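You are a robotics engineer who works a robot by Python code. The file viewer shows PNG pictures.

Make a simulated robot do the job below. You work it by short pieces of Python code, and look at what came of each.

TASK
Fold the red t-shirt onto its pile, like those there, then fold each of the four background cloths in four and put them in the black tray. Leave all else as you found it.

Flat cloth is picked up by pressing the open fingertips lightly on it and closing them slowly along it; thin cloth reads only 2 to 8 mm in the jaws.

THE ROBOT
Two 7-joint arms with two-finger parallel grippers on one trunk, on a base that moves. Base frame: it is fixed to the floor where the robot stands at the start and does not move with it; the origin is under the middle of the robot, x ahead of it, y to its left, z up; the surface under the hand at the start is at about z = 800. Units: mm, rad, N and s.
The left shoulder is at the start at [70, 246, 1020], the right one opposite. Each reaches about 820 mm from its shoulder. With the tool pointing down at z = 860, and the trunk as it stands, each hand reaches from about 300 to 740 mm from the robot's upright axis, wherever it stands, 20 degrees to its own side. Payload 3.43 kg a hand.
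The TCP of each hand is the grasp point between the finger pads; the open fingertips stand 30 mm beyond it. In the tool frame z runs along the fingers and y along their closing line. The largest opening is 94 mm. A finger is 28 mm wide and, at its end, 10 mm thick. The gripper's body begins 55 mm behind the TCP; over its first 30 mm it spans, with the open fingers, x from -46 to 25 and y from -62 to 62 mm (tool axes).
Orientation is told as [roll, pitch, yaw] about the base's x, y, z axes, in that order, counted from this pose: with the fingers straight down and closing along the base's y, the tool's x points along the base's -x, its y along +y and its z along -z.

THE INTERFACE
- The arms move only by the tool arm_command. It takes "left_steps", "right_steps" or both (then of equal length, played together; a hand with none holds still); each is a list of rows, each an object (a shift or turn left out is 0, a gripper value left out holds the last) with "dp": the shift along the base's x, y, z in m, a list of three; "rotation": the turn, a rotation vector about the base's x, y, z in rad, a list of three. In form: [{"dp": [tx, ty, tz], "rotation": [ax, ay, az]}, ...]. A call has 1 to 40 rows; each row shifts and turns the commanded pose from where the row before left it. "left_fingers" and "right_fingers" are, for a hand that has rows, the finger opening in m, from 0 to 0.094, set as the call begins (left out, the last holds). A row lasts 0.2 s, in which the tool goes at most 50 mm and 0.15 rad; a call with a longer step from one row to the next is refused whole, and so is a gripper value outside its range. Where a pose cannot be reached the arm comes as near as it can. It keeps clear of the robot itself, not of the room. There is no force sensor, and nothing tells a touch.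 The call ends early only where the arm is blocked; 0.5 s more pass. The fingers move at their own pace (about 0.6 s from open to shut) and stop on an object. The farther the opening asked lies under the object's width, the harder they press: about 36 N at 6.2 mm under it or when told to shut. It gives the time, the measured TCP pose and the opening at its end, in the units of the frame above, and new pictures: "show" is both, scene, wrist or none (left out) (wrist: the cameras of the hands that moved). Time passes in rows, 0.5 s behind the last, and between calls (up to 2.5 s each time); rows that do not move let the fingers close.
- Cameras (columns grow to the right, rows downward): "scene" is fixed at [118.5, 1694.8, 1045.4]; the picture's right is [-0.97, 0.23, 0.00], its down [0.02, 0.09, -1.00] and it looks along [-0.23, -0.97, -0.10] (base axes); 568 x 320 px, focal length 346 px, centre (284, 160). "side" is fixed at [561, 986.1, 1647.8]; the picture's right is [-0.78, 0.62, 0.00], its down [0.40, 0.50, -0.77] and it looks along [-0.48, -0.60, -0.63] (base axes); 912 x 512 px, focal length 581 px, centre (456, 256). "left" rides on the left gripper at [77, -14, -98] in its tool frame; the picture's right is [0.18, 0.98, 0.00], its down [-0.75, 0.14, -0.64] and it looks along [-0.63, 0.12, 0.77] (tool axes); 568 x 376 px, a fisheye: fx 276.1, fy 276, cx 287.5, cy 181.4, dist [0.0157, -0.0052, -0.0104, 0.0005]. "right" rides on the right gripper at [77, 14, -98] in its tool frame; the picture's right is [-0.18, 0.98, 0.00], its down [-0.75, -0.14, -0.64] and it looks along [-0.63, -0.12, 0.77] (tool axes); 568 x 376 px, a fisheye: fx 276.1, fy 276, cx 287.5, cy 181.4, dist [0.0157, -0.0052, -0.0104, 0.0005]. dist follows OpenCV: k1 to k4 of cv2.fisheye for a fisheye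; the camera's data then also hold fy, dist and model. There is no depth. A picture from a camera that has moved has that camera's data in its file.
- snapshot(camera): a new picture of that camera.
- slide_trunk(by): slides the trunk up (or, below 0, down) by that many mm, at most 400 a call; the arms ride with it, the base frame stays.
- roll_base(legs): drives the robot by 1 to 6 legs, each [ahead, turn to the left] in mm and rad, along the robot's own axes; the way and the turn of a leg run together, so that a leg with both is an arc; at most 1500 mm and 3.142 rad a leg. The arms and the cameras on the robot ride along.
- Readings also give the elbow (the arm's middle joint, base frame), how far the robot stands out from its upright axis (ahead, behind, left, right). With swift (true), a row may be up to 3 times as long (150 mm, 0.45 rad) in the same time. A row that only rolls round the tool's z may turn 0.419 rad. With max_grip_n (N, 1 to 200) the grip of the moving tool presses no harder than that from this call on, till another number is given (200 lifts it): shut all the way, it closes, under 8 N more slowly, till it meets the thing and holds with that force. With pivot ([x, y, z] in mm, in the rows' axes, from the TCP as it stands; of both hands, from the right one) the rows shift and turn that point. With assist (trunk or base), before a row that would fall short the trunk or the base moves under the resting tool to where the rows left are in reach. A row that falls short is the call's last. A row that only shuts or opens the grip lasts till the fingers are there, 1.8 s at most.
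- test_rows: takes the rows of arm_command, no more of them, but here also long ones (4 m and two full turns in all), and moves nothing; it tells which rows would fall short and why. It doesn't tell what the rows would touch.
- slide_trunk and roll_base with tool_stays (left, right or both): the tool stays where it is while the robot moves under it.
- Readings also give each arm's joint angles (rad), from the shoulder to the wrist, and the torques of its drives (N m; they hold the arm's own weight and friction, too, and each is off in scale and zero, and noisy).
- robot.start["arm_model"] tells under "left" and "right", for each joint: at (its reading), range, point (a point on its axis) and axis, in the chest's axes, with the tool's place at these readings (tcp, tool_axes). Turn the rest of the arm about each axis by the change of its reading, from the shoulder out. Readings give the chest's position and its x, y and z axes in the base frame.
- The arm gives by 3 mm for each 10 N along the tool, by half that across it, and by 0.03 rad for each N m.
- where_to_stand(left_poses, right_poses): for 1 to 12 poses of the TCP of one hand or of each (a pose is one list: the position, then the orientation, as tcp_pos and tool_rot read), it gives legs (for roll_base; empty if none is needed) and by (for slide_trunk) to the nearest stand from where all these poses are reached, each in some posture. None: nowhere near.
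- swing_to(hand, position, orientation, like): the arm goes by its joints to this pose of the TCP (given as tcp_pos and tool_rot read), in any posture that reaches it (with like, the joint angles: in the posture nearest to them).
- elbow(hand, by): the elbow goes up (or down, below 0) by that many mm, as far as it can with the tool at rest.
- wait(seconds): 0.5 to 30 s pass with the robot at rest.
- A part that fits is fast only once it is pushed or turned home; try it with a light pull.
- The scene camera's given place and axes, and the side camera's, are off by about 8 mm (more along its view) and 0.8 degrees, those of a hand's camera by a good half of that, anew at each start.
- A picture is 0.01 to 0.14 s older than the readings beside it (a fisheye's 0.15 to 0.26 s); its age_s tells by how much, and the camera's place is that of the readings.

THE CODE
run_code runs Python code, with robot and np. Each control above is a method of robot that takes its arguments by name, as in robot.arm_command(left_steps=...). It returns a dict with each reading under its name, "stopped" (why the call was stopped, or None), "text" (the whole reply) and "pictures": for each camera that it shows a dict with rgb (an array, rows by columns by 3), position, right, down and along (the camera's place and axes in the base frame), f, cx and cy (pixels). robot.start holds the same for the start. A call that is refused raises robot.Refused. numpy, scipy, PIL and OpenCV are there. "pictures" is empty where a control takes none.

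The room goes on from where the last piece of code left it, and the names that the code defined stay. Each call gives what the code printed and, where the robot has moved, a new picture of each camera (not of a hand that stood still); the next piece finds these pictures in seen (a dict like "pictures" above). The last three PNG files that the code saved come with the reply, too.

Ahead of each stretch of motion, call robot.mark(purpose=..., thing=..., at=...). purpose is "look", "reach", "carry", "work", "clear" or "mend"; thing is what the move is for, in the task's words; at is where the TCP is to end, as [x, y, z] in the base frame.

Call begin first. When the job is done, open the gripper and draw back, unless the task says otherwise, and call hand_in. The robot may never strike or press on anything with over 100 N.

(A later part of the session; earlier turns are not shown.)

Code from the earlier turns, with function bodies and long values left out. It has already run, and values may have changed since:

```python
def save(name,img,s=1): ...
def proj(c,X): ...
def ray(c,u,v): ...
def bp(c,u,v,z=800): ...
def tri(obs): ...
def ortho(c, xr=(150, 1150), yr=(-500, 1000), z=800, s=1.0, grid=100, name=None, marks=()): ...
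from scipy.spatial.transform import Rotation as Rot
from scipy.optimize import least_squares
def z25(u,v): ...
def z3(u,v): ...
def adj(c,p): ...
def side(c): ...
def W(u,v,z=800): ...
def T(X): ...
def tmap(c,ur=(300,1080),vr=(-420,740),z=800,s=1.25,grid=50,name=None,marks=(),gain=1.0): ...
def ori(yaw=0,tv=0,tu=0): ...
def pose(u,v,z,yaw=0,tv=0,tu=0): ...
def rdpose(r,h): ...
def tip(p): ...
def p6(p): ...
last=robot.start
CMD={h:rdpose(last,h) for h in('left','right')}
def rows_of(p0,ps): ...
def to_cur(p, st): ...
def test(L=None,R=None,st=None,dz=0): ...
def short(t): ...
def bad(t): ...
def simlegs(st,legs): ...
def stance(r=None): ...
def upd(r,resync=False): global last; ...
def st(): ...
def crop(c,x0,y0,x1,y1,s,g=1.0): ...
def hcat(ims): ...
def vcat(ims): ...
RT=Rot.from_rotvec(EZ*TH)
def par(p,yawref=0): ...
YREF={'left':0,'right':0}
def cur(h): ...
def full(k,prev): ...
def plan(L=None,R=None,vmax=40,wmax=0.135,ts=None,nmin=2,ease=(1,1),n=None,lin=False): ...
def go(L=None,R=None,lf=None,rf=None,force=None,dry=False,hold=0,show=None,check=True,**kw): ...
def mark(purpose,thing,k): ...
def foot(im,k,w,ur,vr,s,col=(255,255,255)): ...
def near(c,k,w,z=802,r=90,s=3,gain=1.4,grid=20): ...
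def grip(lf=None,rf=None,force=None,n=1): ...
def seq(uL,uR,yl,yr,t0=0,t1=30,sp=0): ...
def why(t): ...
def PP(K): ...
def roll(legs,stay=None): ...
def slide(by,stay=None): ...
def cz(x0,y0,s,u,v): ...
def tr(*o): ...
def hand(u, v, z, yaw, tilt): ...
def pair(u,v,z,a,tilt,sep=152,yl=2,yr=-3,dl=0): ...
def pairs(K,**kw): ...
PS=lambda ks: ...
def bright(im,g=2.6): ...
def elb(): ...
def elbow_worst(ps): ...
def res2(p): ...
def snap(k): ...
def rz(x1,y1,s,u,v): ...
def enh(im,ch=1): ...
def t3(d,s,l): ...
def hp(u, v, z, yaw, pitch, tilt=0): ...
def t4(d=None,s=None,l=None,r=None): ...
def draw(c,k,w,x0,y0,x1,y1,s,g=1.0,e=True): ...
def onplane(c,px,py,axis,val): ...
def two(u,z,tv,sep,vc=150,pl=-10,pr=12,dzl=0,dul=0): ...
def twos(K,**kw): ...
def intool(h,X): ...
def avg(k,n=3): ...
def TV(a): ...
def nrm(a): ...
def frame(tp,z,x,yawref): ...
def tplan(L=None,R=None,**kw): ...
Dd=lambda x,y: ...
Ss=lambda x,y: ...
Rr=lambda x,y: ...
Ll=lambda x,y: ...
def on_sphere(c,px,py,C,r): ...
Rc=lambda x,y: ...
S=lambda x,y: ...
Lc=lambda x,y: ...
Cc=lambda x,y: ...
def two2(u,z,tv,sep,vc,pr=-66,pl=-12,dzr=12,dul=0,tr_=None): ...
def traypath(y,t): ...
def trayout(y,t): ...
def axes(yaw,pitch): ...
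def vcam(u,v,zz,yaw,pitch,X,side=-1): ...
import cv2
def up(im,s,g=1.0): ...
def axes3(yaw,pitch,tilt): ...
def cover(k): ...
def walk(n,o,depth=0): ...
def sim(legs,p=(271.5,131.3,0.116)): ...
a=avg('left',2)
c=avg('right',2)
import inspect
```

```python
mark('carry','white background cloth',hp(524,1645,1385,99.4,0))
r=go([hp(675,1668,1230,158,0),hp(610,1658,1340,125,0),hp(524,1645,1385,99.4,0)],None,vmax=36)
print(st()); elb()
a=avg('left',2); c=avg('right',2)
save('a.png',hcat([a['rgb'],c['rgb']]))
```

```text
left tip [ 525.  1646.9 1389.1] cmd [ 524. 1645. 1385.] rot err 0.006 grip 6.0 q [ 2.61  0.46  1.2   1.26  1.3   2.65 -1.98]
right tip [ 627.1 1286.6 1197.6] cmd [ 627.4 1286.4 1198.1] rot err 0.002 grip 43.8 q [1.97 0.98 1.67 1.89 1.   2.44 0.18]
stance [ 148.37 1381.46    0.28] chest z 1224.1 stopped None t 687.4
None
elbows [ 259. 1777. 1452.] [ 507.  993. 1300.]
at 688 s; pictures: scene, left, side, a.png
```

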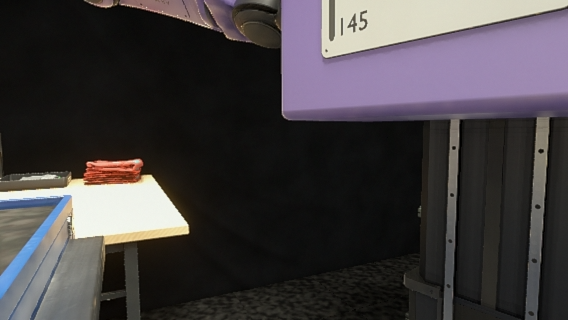

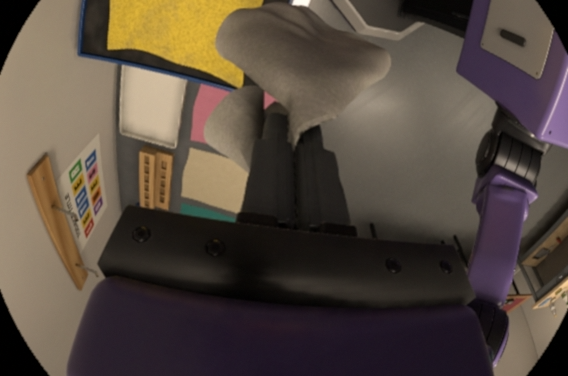

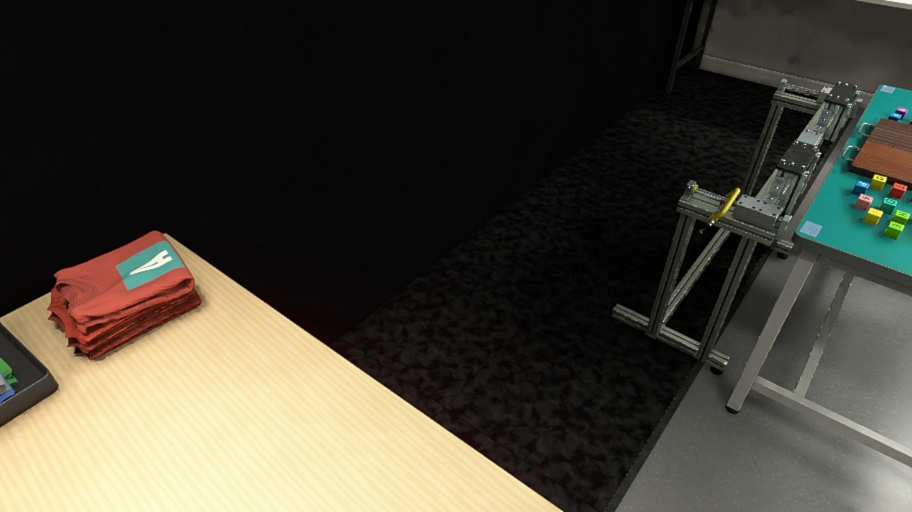

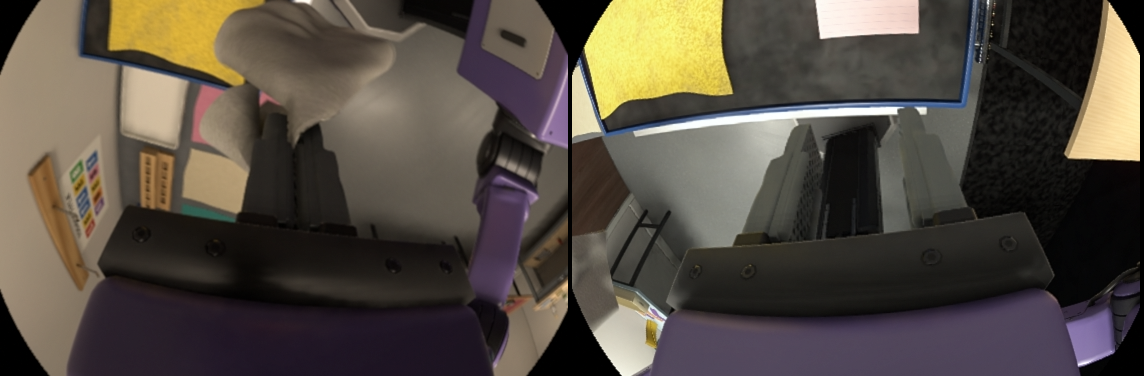

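```python
mark('carry','white background cloth to the table',hp(685,330,1385,90,0))
r=roll([[-240,1.29],[-990,0]],None)
print(st()); elb()
s=stance()
def endp(legs,p):
    u,v,h=p
    for d,t in legs:
        if abs(t)<1e-6: u+=d*np.cos(h); v+=d*np.sin(h)
        else: u+=d/t*(np.sin(h+t)-np.sin(h)); v-=d/t*(np.cos(h+t)-np.cos(h))
        h+=t
    return np.array([u,v,h])
sol=least_squares(lambda x:np.r_[(endp([[x[0],x[1]],[x[2],x[3]]],s)-[271.5,131.3,0.116])*[1,1,500],0.5*(x[1]+0.84)],[-260,-0.84,380,-0.62])
print(sol.x, endp([sol.x[:2],sol.x[2:]],s))
```

```text
left tip [-131.   651.2 1393.1] cmd [-131.   651.2 1393.1] rot err 0.000 grip 5.8 q [ 2.61  0.46  1.2   1.26  1.3   2.65 -1.98]
right tip [ 245.6  652.  1201. ] cmd [ 245.6  652.  1201. ] rot err 0.000 grip 43.8 q [1.97 0.98 1.67 1.89 1.   2.44 0.17]
stance [ 26.72 212.57   1.57] chest z 1226.2 stopped None t 696.5
None
elbows [-327.  429. 1452.] [ 493.  455. 1300.]
[-270.57   -0.84  392.25   -0.61] [271.5  131.3    0.12]
at 697 s; pictures: scene, right, left, side
```

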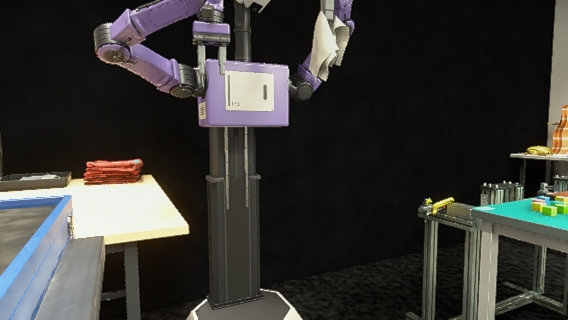

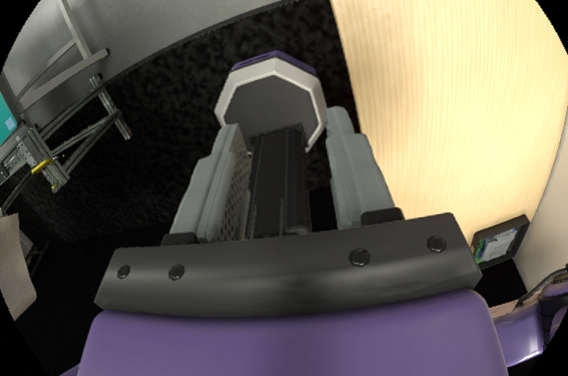

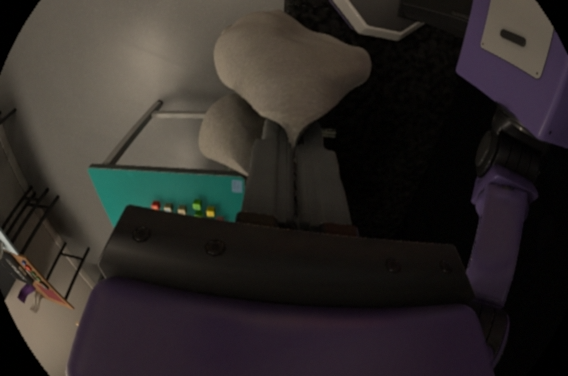

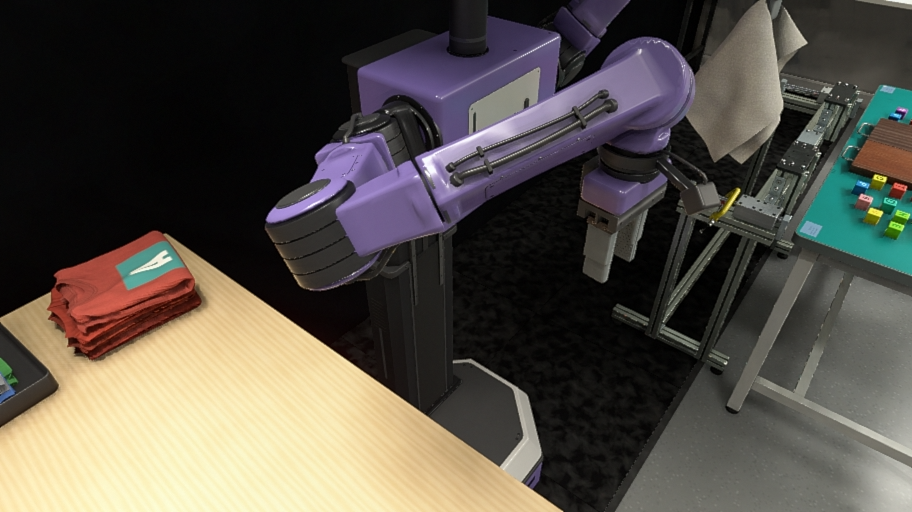

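```python
r=roll([[-270.6,-0.84],[392.3,float(sol.x[3])]],None)
print(st()); elb()
cS=avg('side',2); cC=avg('scene',2); cL=avg('left',2); cR=avg('right',2)
save('a.png',cv2.resize(cC['rgb'],None,fx=2,fy=2,interpolation=cv2.INTER_CUBIC))
```

```text
left tip [ 680.7  348.3 1393.7] cmd [ 680.7  348.3 1393.7] rot err 0.000 grip 5.9 q [ 2.62  0.46  1.2   1.25  1.3   2.65 -1.99]
right tip [ 732.3  -23.7 1204.5] cmd [ 732.3  -23.7 1204.5] rot err 0.000 grip 43.8 q [1.98 0.98 1.67 1.89 1.   2.44 0.17]
stance [270.6  139.65   0.14] chest z 1227.2 stopped None t 704.6
None
elbows [ 435.  513. 1455.] [ 575. -294. 1298.]
at 705 s; pictures: scene, right, left, side, a.png
```

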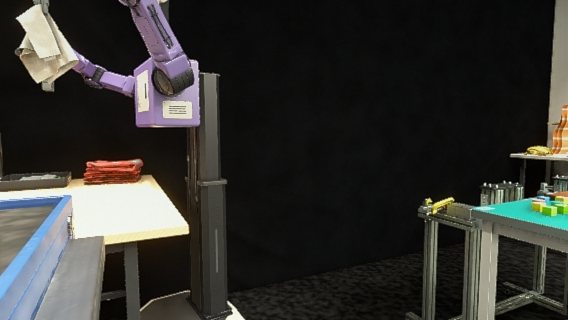

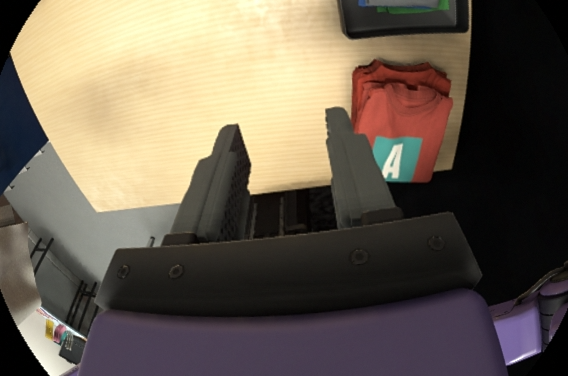

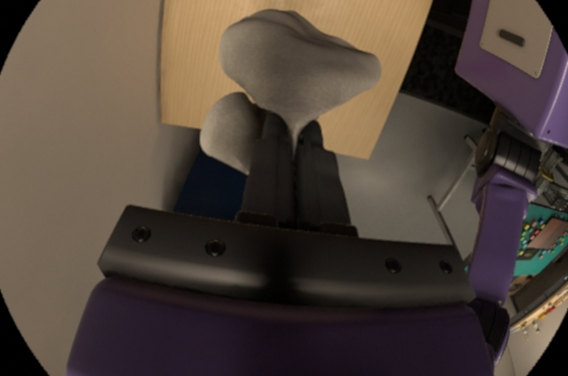

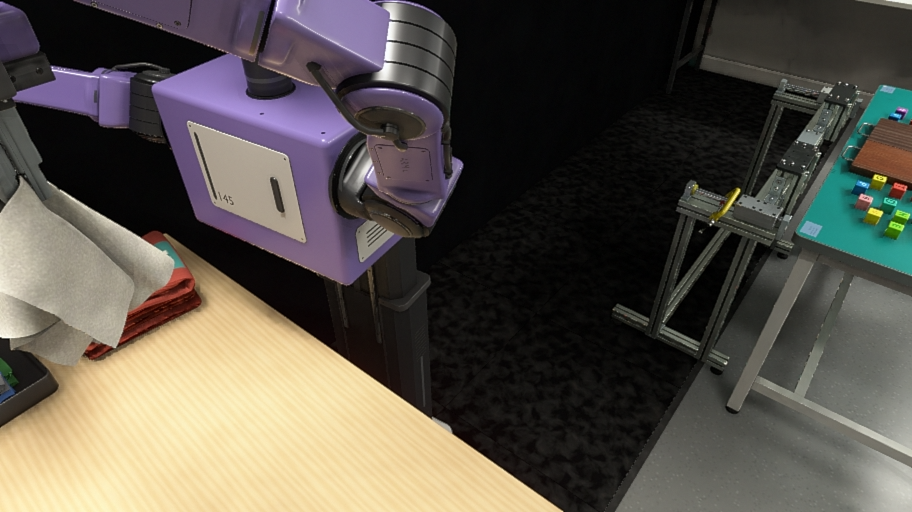

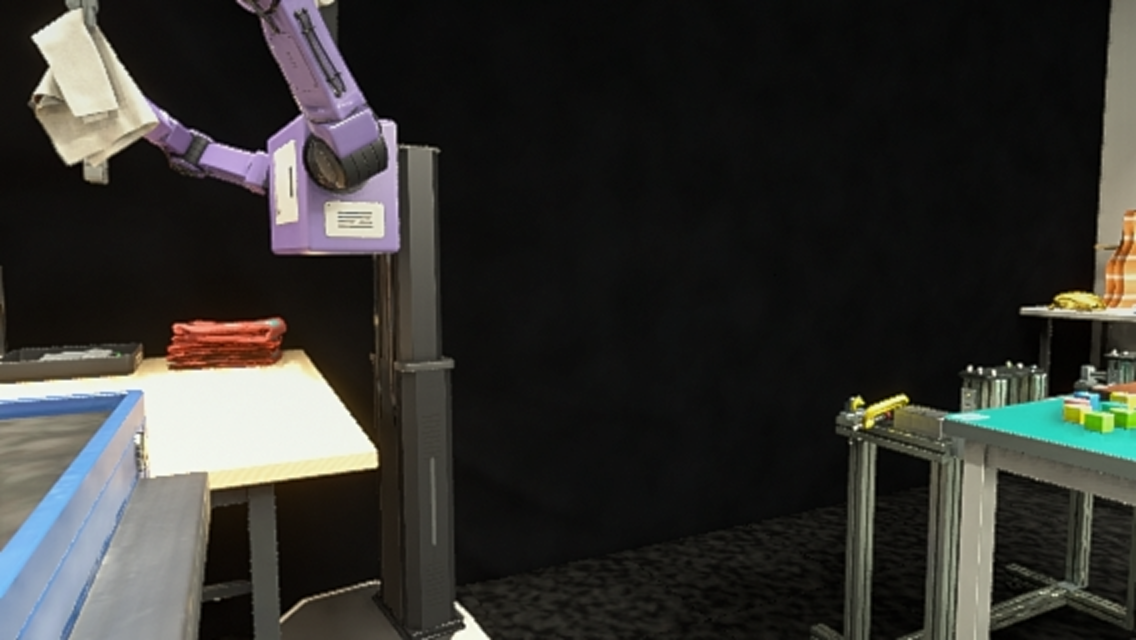

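```python
cS=avg('side',4); cC=avg('scene',4)
save('a.png',crop(cS,0,160,200,380,5)); save('b.png',crop(cC,0,0,100,100,10))
save('c.png',crop(cR,0,170,120,376,5))
```

```text
at 709 s; pictures: a.png, b.png, c.png
```

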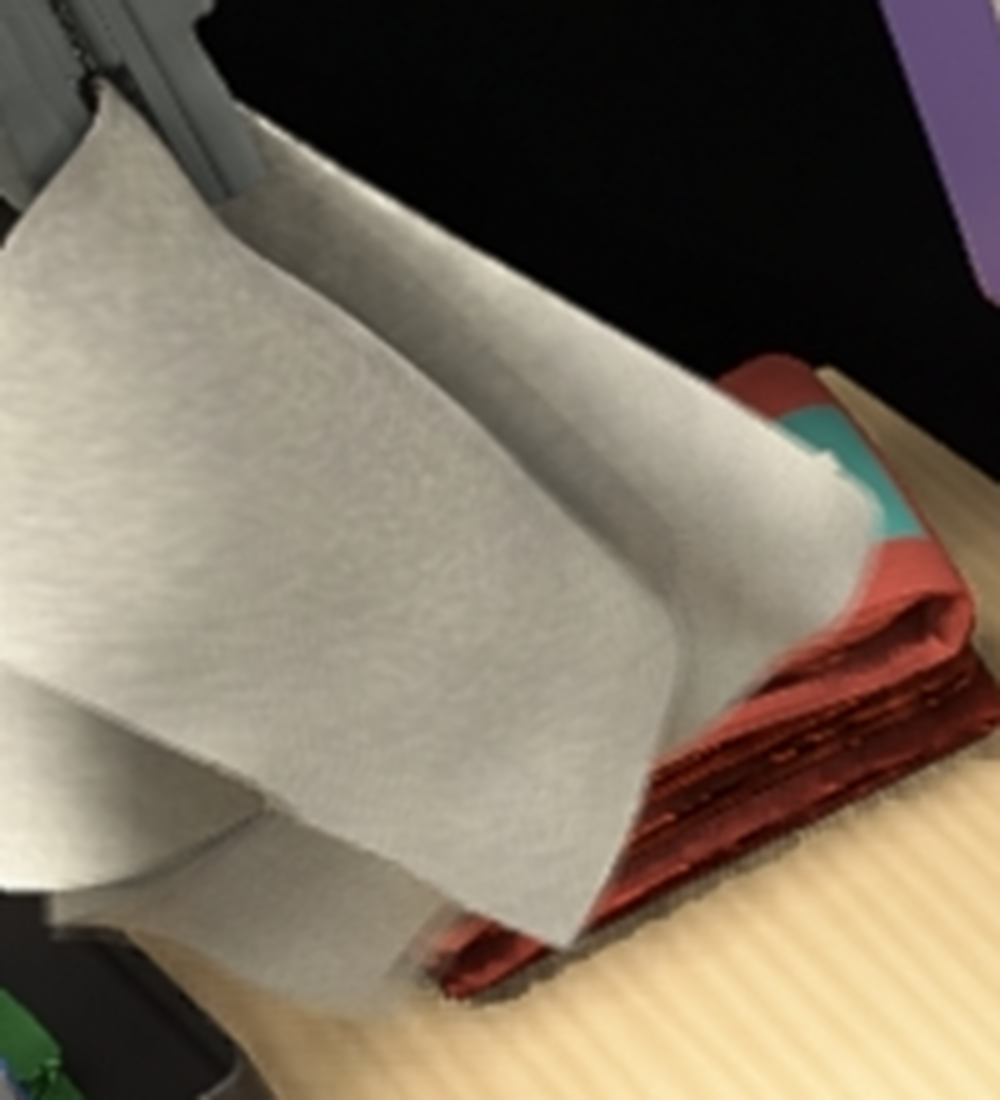

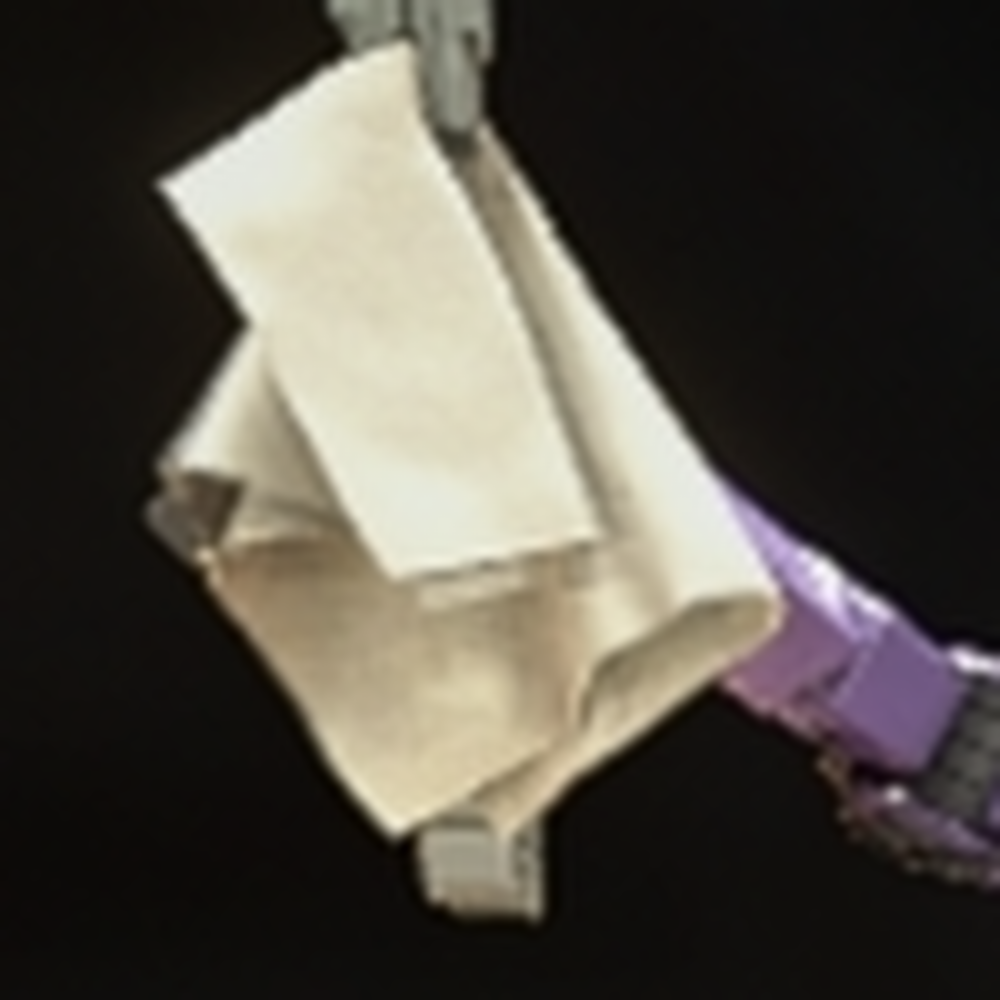

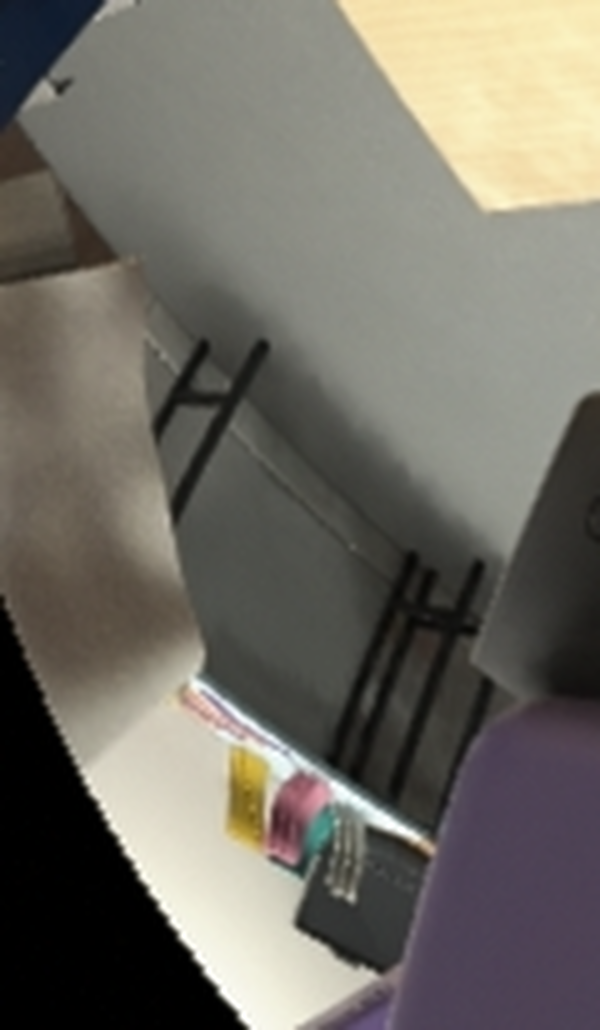

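```python
cS=avg('side',4); cC=avg('scene',4); cR=avg('right',3); cL=avg('left',2)
save('a.png',crop(cS,0,160,200,380,5)); save('b.png',crop(cC,0,0,100,100,10))
save('c.png',crop(cR,0,170,120,376,5))
print(YREF)
```

```text
{'left': np.float64(91.78781365595427), 'right': np.float64(-178.93455185177842)}
at 713 s; pictures: a.png, b.png, c.png
```

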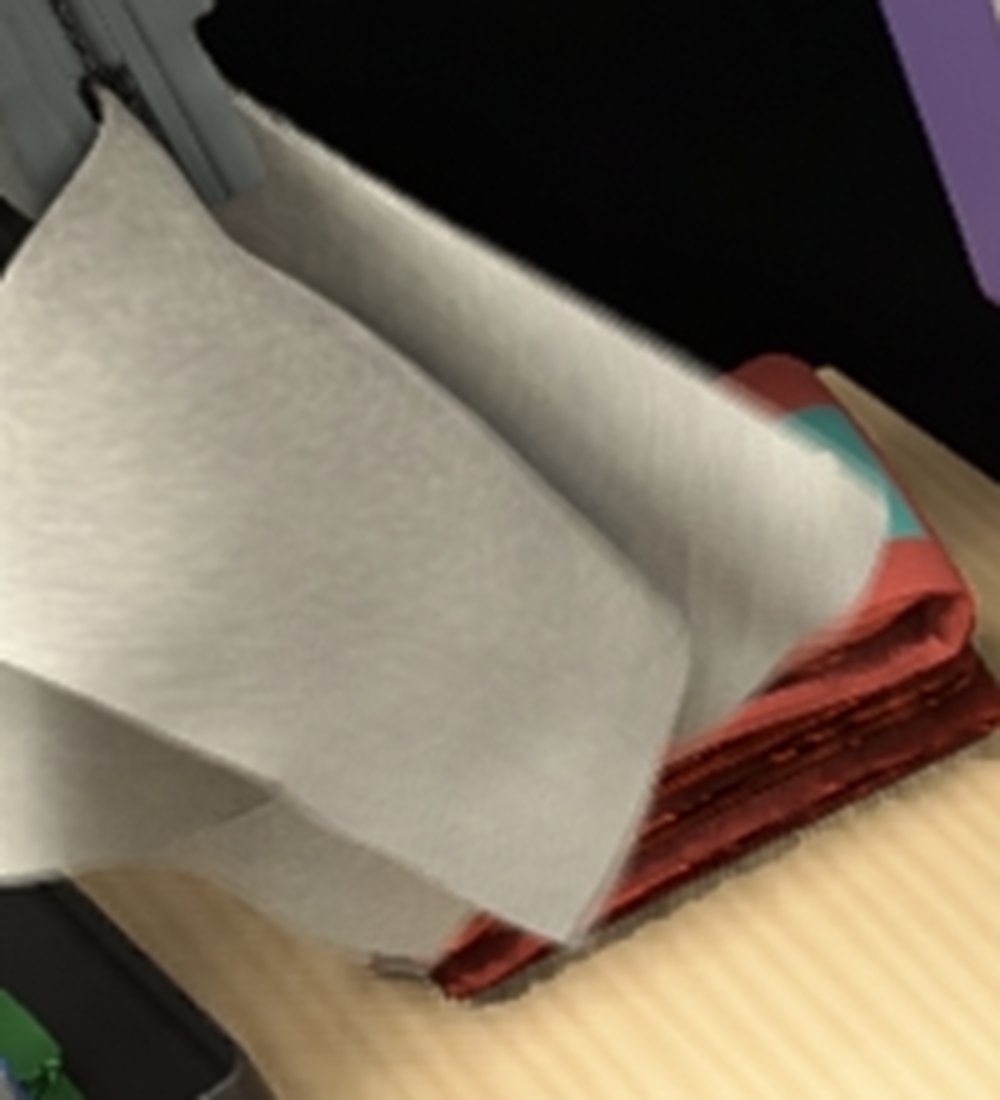

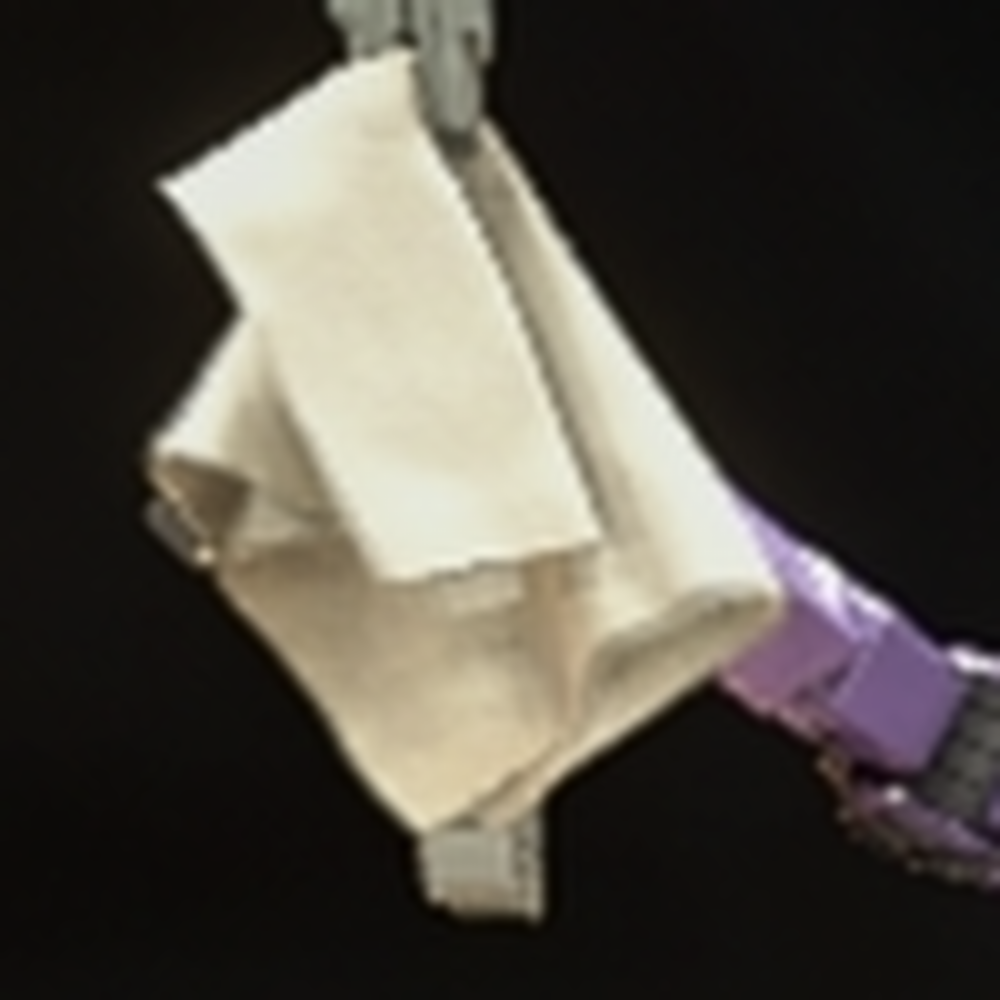

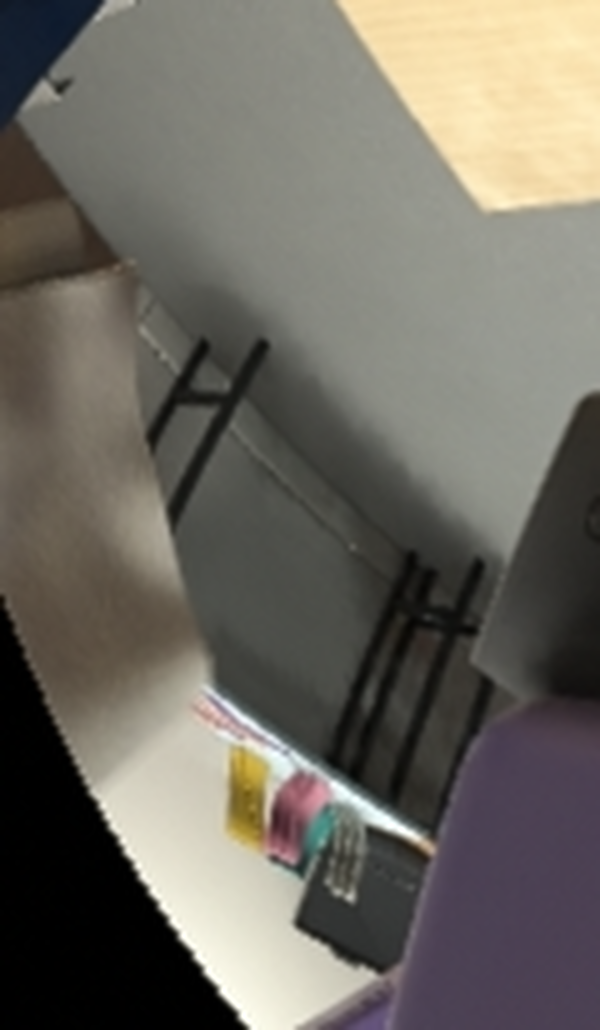

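```python
print('B',tr((cC,(39,57.5)),(cS,(114,349))))
print('C',tr((cC,(42,83)),(cS,(78,355))))
print('D',tr((cC,(49,83)),(cR,(26,222))))
print('D2',tr((cC,(42,83)),(cR,(26,222))))
print('lobe',tr((cC,(78,61)),(cS,(177,264)),(cR,(42,305))))
print('lobe2',tr((cC,(60,54)),(cS,(138,287))))
for ks in ([hp(715,40,1160,-200,20),hp(705,120,1080,-240,60),hp(700,175,1010,-270,95)],
           [hp(715,40,1160,-200,20),hp(705,120,1080,-240,60),hp(700,175,1010,-270,95),hp(700,280,1100,-271,121)]):
    print(tplan(None,ks))
```

```text
B (array([ 686.4,  392.5, 1253.8]), array([0.6, 0.6]))
C (array([ 699.2,  298.9, 1191.7]), array([0.8, 0.8]))
D (array([ 678.8,  315.6, 1190.1]), array([1.5, 1.5]))
D2 (array([ 694.9,  289.3, 1196.5]), array([6.1, 6.1]))
lobe (array([ 591.2,  335.8, 1258.9]), array([3.8, 1.6, 2.9]))
lobe2 (array([ 638.4,  359.4, 1274.2]), array([0.4, 0.4]))
('every row is in reach', -315)
('every row is in reach', -324)
at 715 s; pictures: scene, side
```

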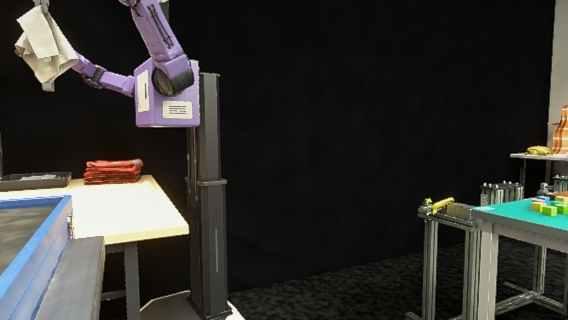

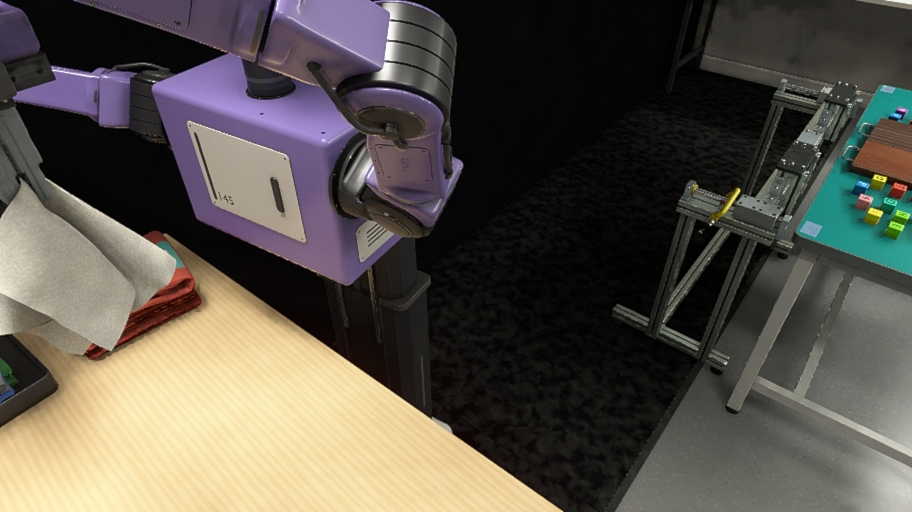

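```python
AM=robot.start['arm_model']
def fk(h,q):
    m=AM[h]; Rm=np.eye(3); t=np.zeros(3); pts=[]
    for i in range(7):
        a=np.array(m['axis'][i]); a/=np.linalg.norm(a); p=np.array(m['point'][i])
        pts.append(Rm@p+t)
        Ri=Rot.from_rotvec(a*(q[i]-m['at'][i])).as_matrix()
        t=t+Rm@(p-Ri@p); Rm=Rm@Ri
    C=np.array(last['chest position']); ax=np.array(last['chest axes'])
    tcp=C+(Rm@np.array(m['tcp'])+t)@ax
    Rt_=ax.T@Rm@np.array(m['tool_axes']).T
    return tcp,Rot.from_matrix(Rt_),[C+p@ax for p in pts]
q0=np.array(last['right_joint angles'])
p,Rq_,pts=fk('right',q0); print(tip((p,Rq_)),tip(rdpose(last,'right')),(Rq_*rdpose(last,'right')[1].inv()).magnitude(),T(pts[3]),T(last['right_elbow']))
def ik(h,key,qs,qref,w=3):
    tp_,tR=pose(*key); rg=np.array(AM[h]['range'])
    def f(q):
        p,R_,_=fk(h,q); return np.r_[p-tp_,300*(R_*tR.inv()).as_rotvec(),w*(q[:4]-qref[:4])]
    s=least_squares(f,np.clip(qs,rg[:,0]+.01,rg[:,1]-.01),bounds=(rg[:,0],rg[:,1])); return s.x,np.linalg.norm(s.fun[:6])
kW=hp(690,185,1080,90,100)
sols=[]
rng=np.random.default_rng(0)
for i in range(30):
    qs=q0.copy(); qs[4:]=rng.uniform(-2.7,2.7,3)
    q,e=ik('right',kW,qs,q0)
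    if e<1 and not any(np.abs(q-s_).max()<.1 for s_ in sols): sols.append(q)
for q in sols: print(q.round(2),T(fk('right',q)[2][3]).round())
```

```text
[ 732.78  -22.05 1200.51] [ 732.26  -23.66 1204.5 ] 0.0025893986931195497 [ 573.74 -293.44 1300.93] [ 574.69 -294.28 1297.5 ]
[ 1.43  1.05  1.16  2.07  0.92 -0.78 -2.46] [ 570. -309. 1189.]
[ 1.43  1.05  1.16  2.07 -2.63  0.78  0.27] [ 570. -309. 1189.]
[0.55 1.02 2.13 2.07 2.86 0.64 0.95] [ 510. -312. 1085.]
at 715 s; pictures: none, as the robot has not moved
```

```python
qn=sols[0]
for s_ in np.linspace(0,1,11):
    q=q0+(qn-q0)*s_; p,R_,pts=fk('right',q)
    print('%.1f'%s_,'tip',tip((p,R_)).round(),'cam',T(p+R_.apply([77,14,-98])).round(),'wrist',T(pts[5]).round(),'elbow',T(pts[3]).round(),'zdir',(RT.inv().apply(R_.apply([0,0,1]))).round(2))
```

```text
0.0 tip [ 733.  -22. 1201.] cam [ 810.  -35. 1328.] wrist [ 733.  -23. 1421.] elbow [ 574. -293. 1301.] zdir [-0.  0. -1.]
0.1 tip [ 786.  -13. 1166.] cam [ 837.    4. 1306.] wrist [ 746.  -19. 1382.] elbow [ 577. -294. 1289.] zdir [ 0.18  0.03 -0.98]
0.2 tip [ 831.    5. 1137.] cam [ 842.   42. 1282.] wrist [ 755.  -17. 1342.] elbow [ 579. -295. 1278.] zdir [ 0.34  0.1  -0.93]
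0.3 tip [ 864.   31. 1113.] cam [ 828.   72. 1253.] wrist [ 760.  -15. 1302.] elbow [ 581. -297. 1266.] zdir [ 0.47  0.21 -0.86]
0.4 tip [ 882.   63. 1095.] cam [ 801.   91. 1218.] wrist [ 762.  -15. 1262.] elbow [ 582. -298. 1255.] zdir [ 0.55  0.35 -0.76]
0.5 tip [ 885.   97. 1081.] cam [ 770.   96. 1177.] wrist [ 759.  -15. 1222.] elbow [ 581. -299. 1243.] zdir [ 0.57  0.51 -0.64]
0.6 tip [ 872.  131. 1072.] cam [ 740.   92. 1131.] wrist [ 752.  -17. 1183.] elbow [ 581. -301. 1232.] zdir [ 0.54  0.67 -0.5 ]
0.7 tip [ 843.  161. 1067.] cam [ 716.   82. 1085.] wrist [ 742.  -19. 1145.] elbow [ 579. -303. 1221.] zdir [ 0.46  0.82 -0.35]
0.8 tip [ 801.  181. 1068.] cam [ 699.   74. 1041.] wrist [ 728.  -22. 1108.] elbow [ 577. -304. 1210.] zdir [ 0.33  0.93 -0.19]
0.9 tip [ 749.  190. 1072.] cam [ 687.   70. 1006.] wrist [ 711.  -27. 1074.] elbow [ 574. -306. 1199.] zdir [ 0.17  0.98 -0.01]
1.0 tip [ 690.  185. 1080.] cam [676.  72. 982.] wrist [ 690.  -32. 1042.] elbow [ 570. -309. 1189.] zdir [-0.    0.98  0.17]
at 715 s; pictures: none, as the robot has not moved
```

```python
mark('reach','corner of the white background cloth',kW)
pp=p6(pose(*kW))
r=upd(robot.swing_to(hand='right',position=pp[:3],orientation=pp[3:],like=[float(x) for x in qn]))
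CMD['right']=rdpose(r,'right'); YREF['right']=par(CMD['right'],90)[3]
print(r['stopped'],cur('right'),kW); st(); elb()
cS=avg('side',2); cC=avg('scene',2); cR=avg('right',2)
save('a.png',crop(cS,0,160,200,380,5)); save('b.png',crop(cC,0,0,100,120,8))
save('c.png',cv2.resize(cR['rgb'],None,fx=2,fy=2,interpolation=cv2.INTER_CUBIC))
```

```text
Traceback (most recent call last):
  File "code294", line 3, in <module>
    r=upd(robot.swing_to(hand='right',position=pp[:3],orientation=pp[3:],like=[float(x) for x in qn]))
          ~~~~~~~~~~~~~~^^^^^^^^^^^^^^^^^^^^^^^^^^^^^^^^^^^^^^^^^^^^^^^^^^^^^^^^^^^^^^^^^^^^^^^^^^^^^
Refused: it found no way there; nothing moved
at 716 s; pictures: scene, side
```

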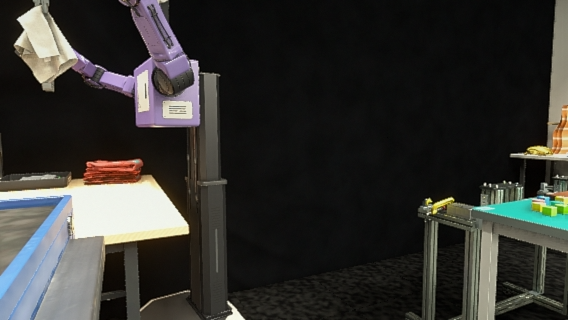

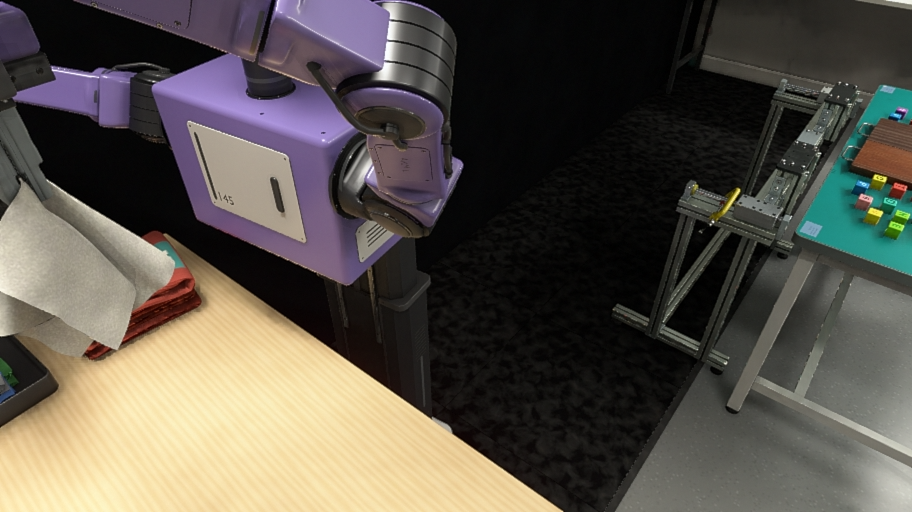

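```python
def tryswing(k):
    q,e=ik('right',k,qn,q0)
    pp=p6(pose(*k))
    dev=[];zs=[];ev=[]
    p0_=fk('right',q0)[0]; p1_=np.array(pp[:3]); d=(p1_-p0_)/np.linalg.norm(p1_-p0_)
    for s_ in np.linspace(0,1,21):
        p,R_,pts=fk('right',q0+(q-q0)*s_); dev.append(np.linalg.norm(np.cross(p-p0_,d))); zs.append(p[2]); ev.append(T(pts[3])[1])
    print(q.round(2),round(e,1),'dev',round(max(dev)),'sink',round(p1_[2]-min(zs)),'elbow',round(min(ev)))
    mark('reach','corner of the white background cloth',k)
    try:
        r=upd(robot.swing_to(hand='right',position=pp[:3],orientation=pp[3:],like=[float(x) for x in q]))
    except robot.Refused as ex:
        print('refused',ex); return False
    CMD['right']=rdpose(r,'right'); YREF['right']=par(CMD['right'],90)[3]
    print(r['stopped'],cur('right')); return True
ok=False
for k in (hp(735,190,1075,80,92),hp(745,185,1060,70,88)):
    ok=tryswing(k)
    if ok: break
st(); elb()
if ok:
    cS=avg('side',2); cC=avg('scene',2); cR=avg('right',2)
    save('a.png',crop(cS,0,160,200,380,5)); save('b.png',crop(cC,0,0,100,120,8))
    save('c.png',cv2.resize(cR['rgb'],None,fx=2,fy=2,interpolation=cv2.INTER_CUBIC))
```

```text
[ 1.47  1.06  1.2   2.09  1.03 -0.5  -2.67] 0.0 dev 130 sink 4 elbow -309
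None [ 735.09  190.4  1074.91   90.17  -10.18   91.96]
left tip [ 681.5  349.1 1395.8] cmd [ 680.7  348.3 1393.7] rot err 0.003 grip 6.0 q [ 2.62  0.45  1.19  1.24  1.3   2.66 -2.  ]
right tip [ 735.1  190.4 1074.9] cmd [ 735.1  190.4 1074.9] rot err 0.000 grip 43.8 q [ 1.44  1.06  1.21  2.09  1.03 -0.49 -2.68]
stance [270.6  139.65   0.14] chest z 1226.8 stopped None t 720.0
elbows [ 436.  509. 1456.] [ 570. -310. 1193.]
at 721 s; pictures: scene, right, side, a.png, b.png, c.png
```

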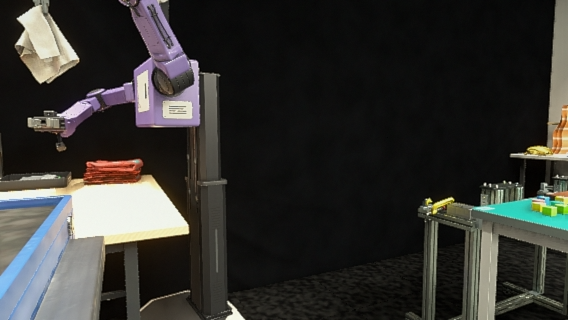

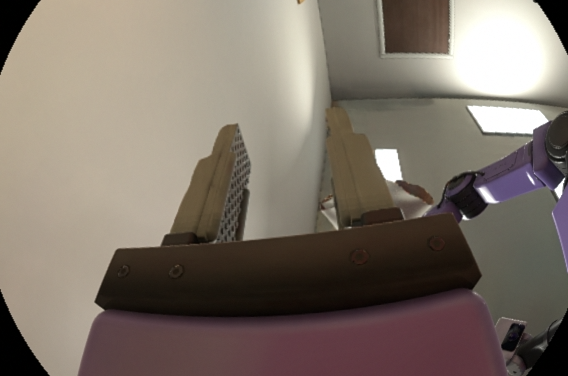

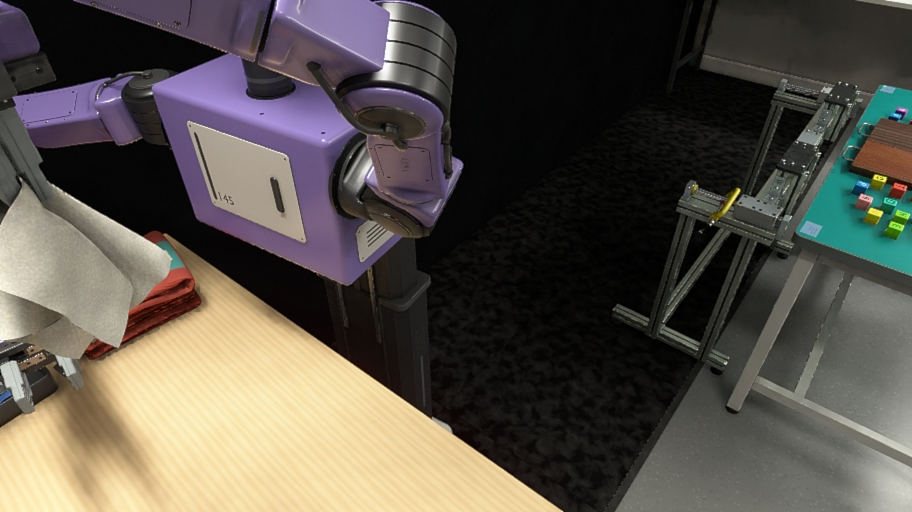

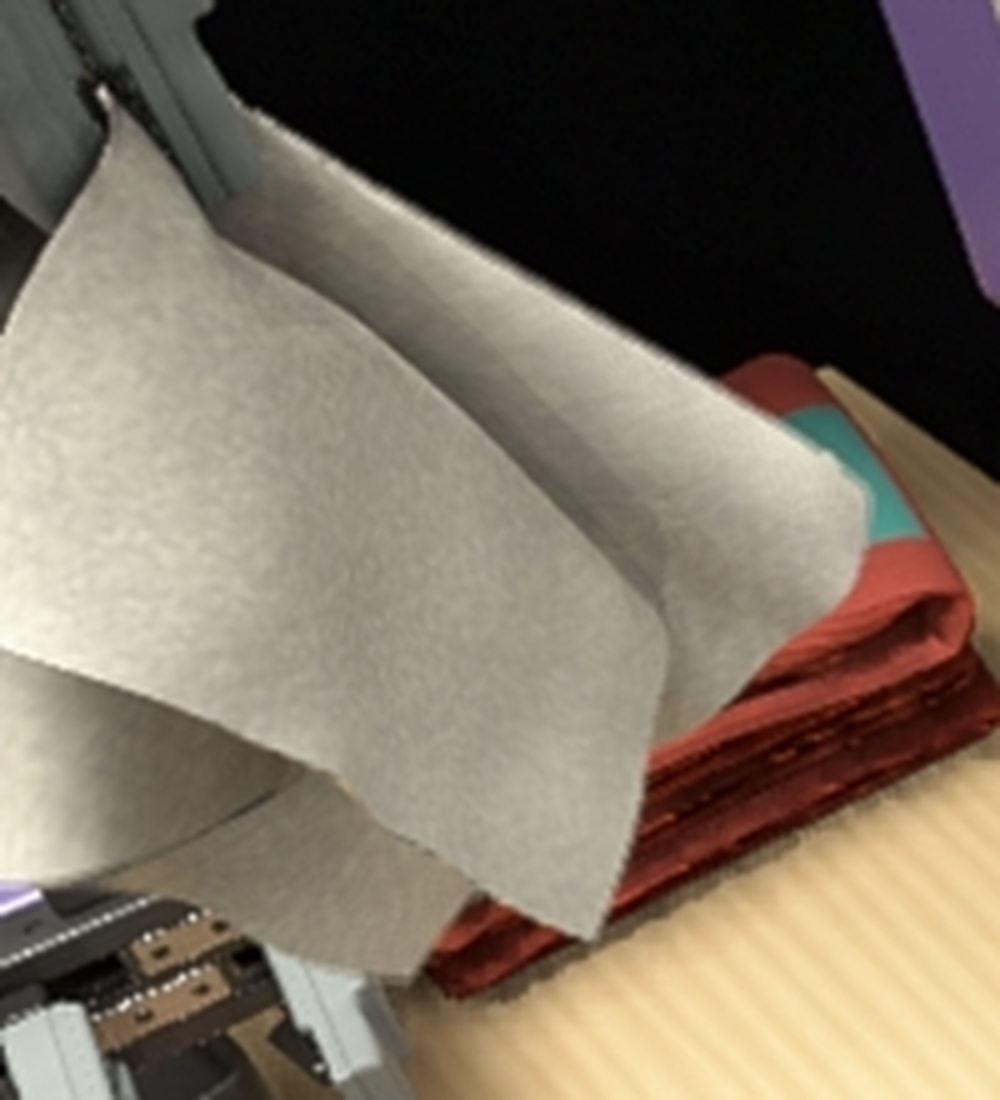

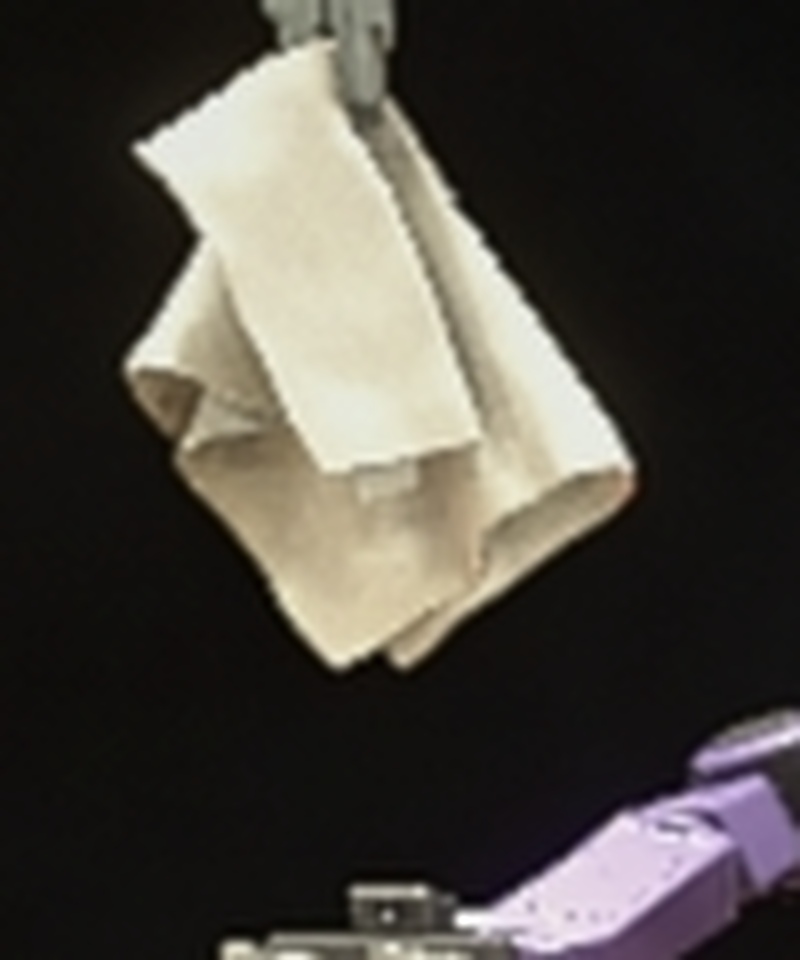

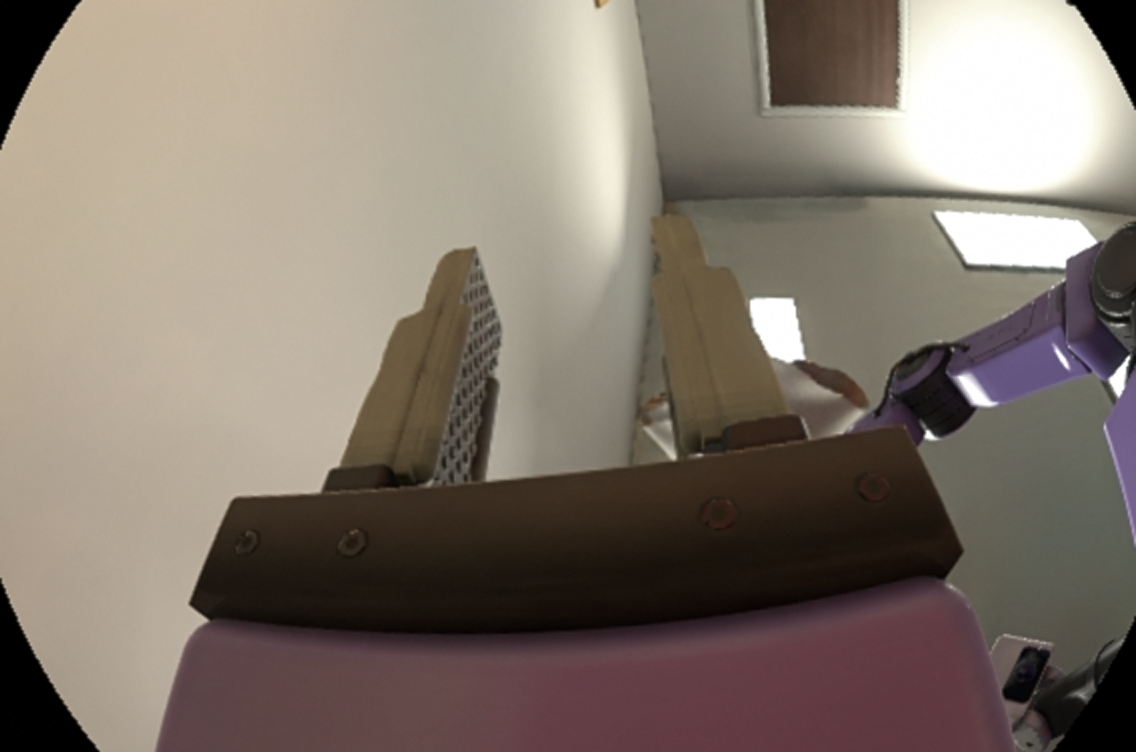

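```python
Lk=[hp(660,290,1315,180,0)]; Rk=[hp(702,205,1050,89,112)]
print(tplan(Lk,Rk))
mark('reach','corner of the white background cloth',Rk[-1])
r=go(Lk,Rk,rf=40,vmax=25,wmax=0.11,hold=6)
st(); elb()
cS=avg('side',2); cC=avg('scene',2); cR=avg('right',2)
save('a.png',crop(cS,0,200,240,440,4)); save('b.png',crop(cC,0,10,110,140,8))
save('c.png',crop(cR,180,40,440,250,4))
```

```text
('every row is in reach', -316)
left tip [ 662.1  289.2 1313.9] cmd [ 660.  290. 1315.] rot err 0.007 grip 5.9 q [2.26 0.54 1.63 1.59 1.18 2.54 0.03]
right tip [ 701.9  203.5 1049.6] cmd [ 702.  205. 1050.] rot err 0.008 grip 39.7 q [ 1.18  0.86  1.26  1.84  1.08 -1.08 -2.56]
stance [270.6  139.65   0.14] chest z 1227.0 stopped None t 728.7
elbows [ 489.  541. 1392.] [ 592. -268. 1134.]
at 729 s; pictures: scene, right, left, side, a.png, b.png, c.png
```

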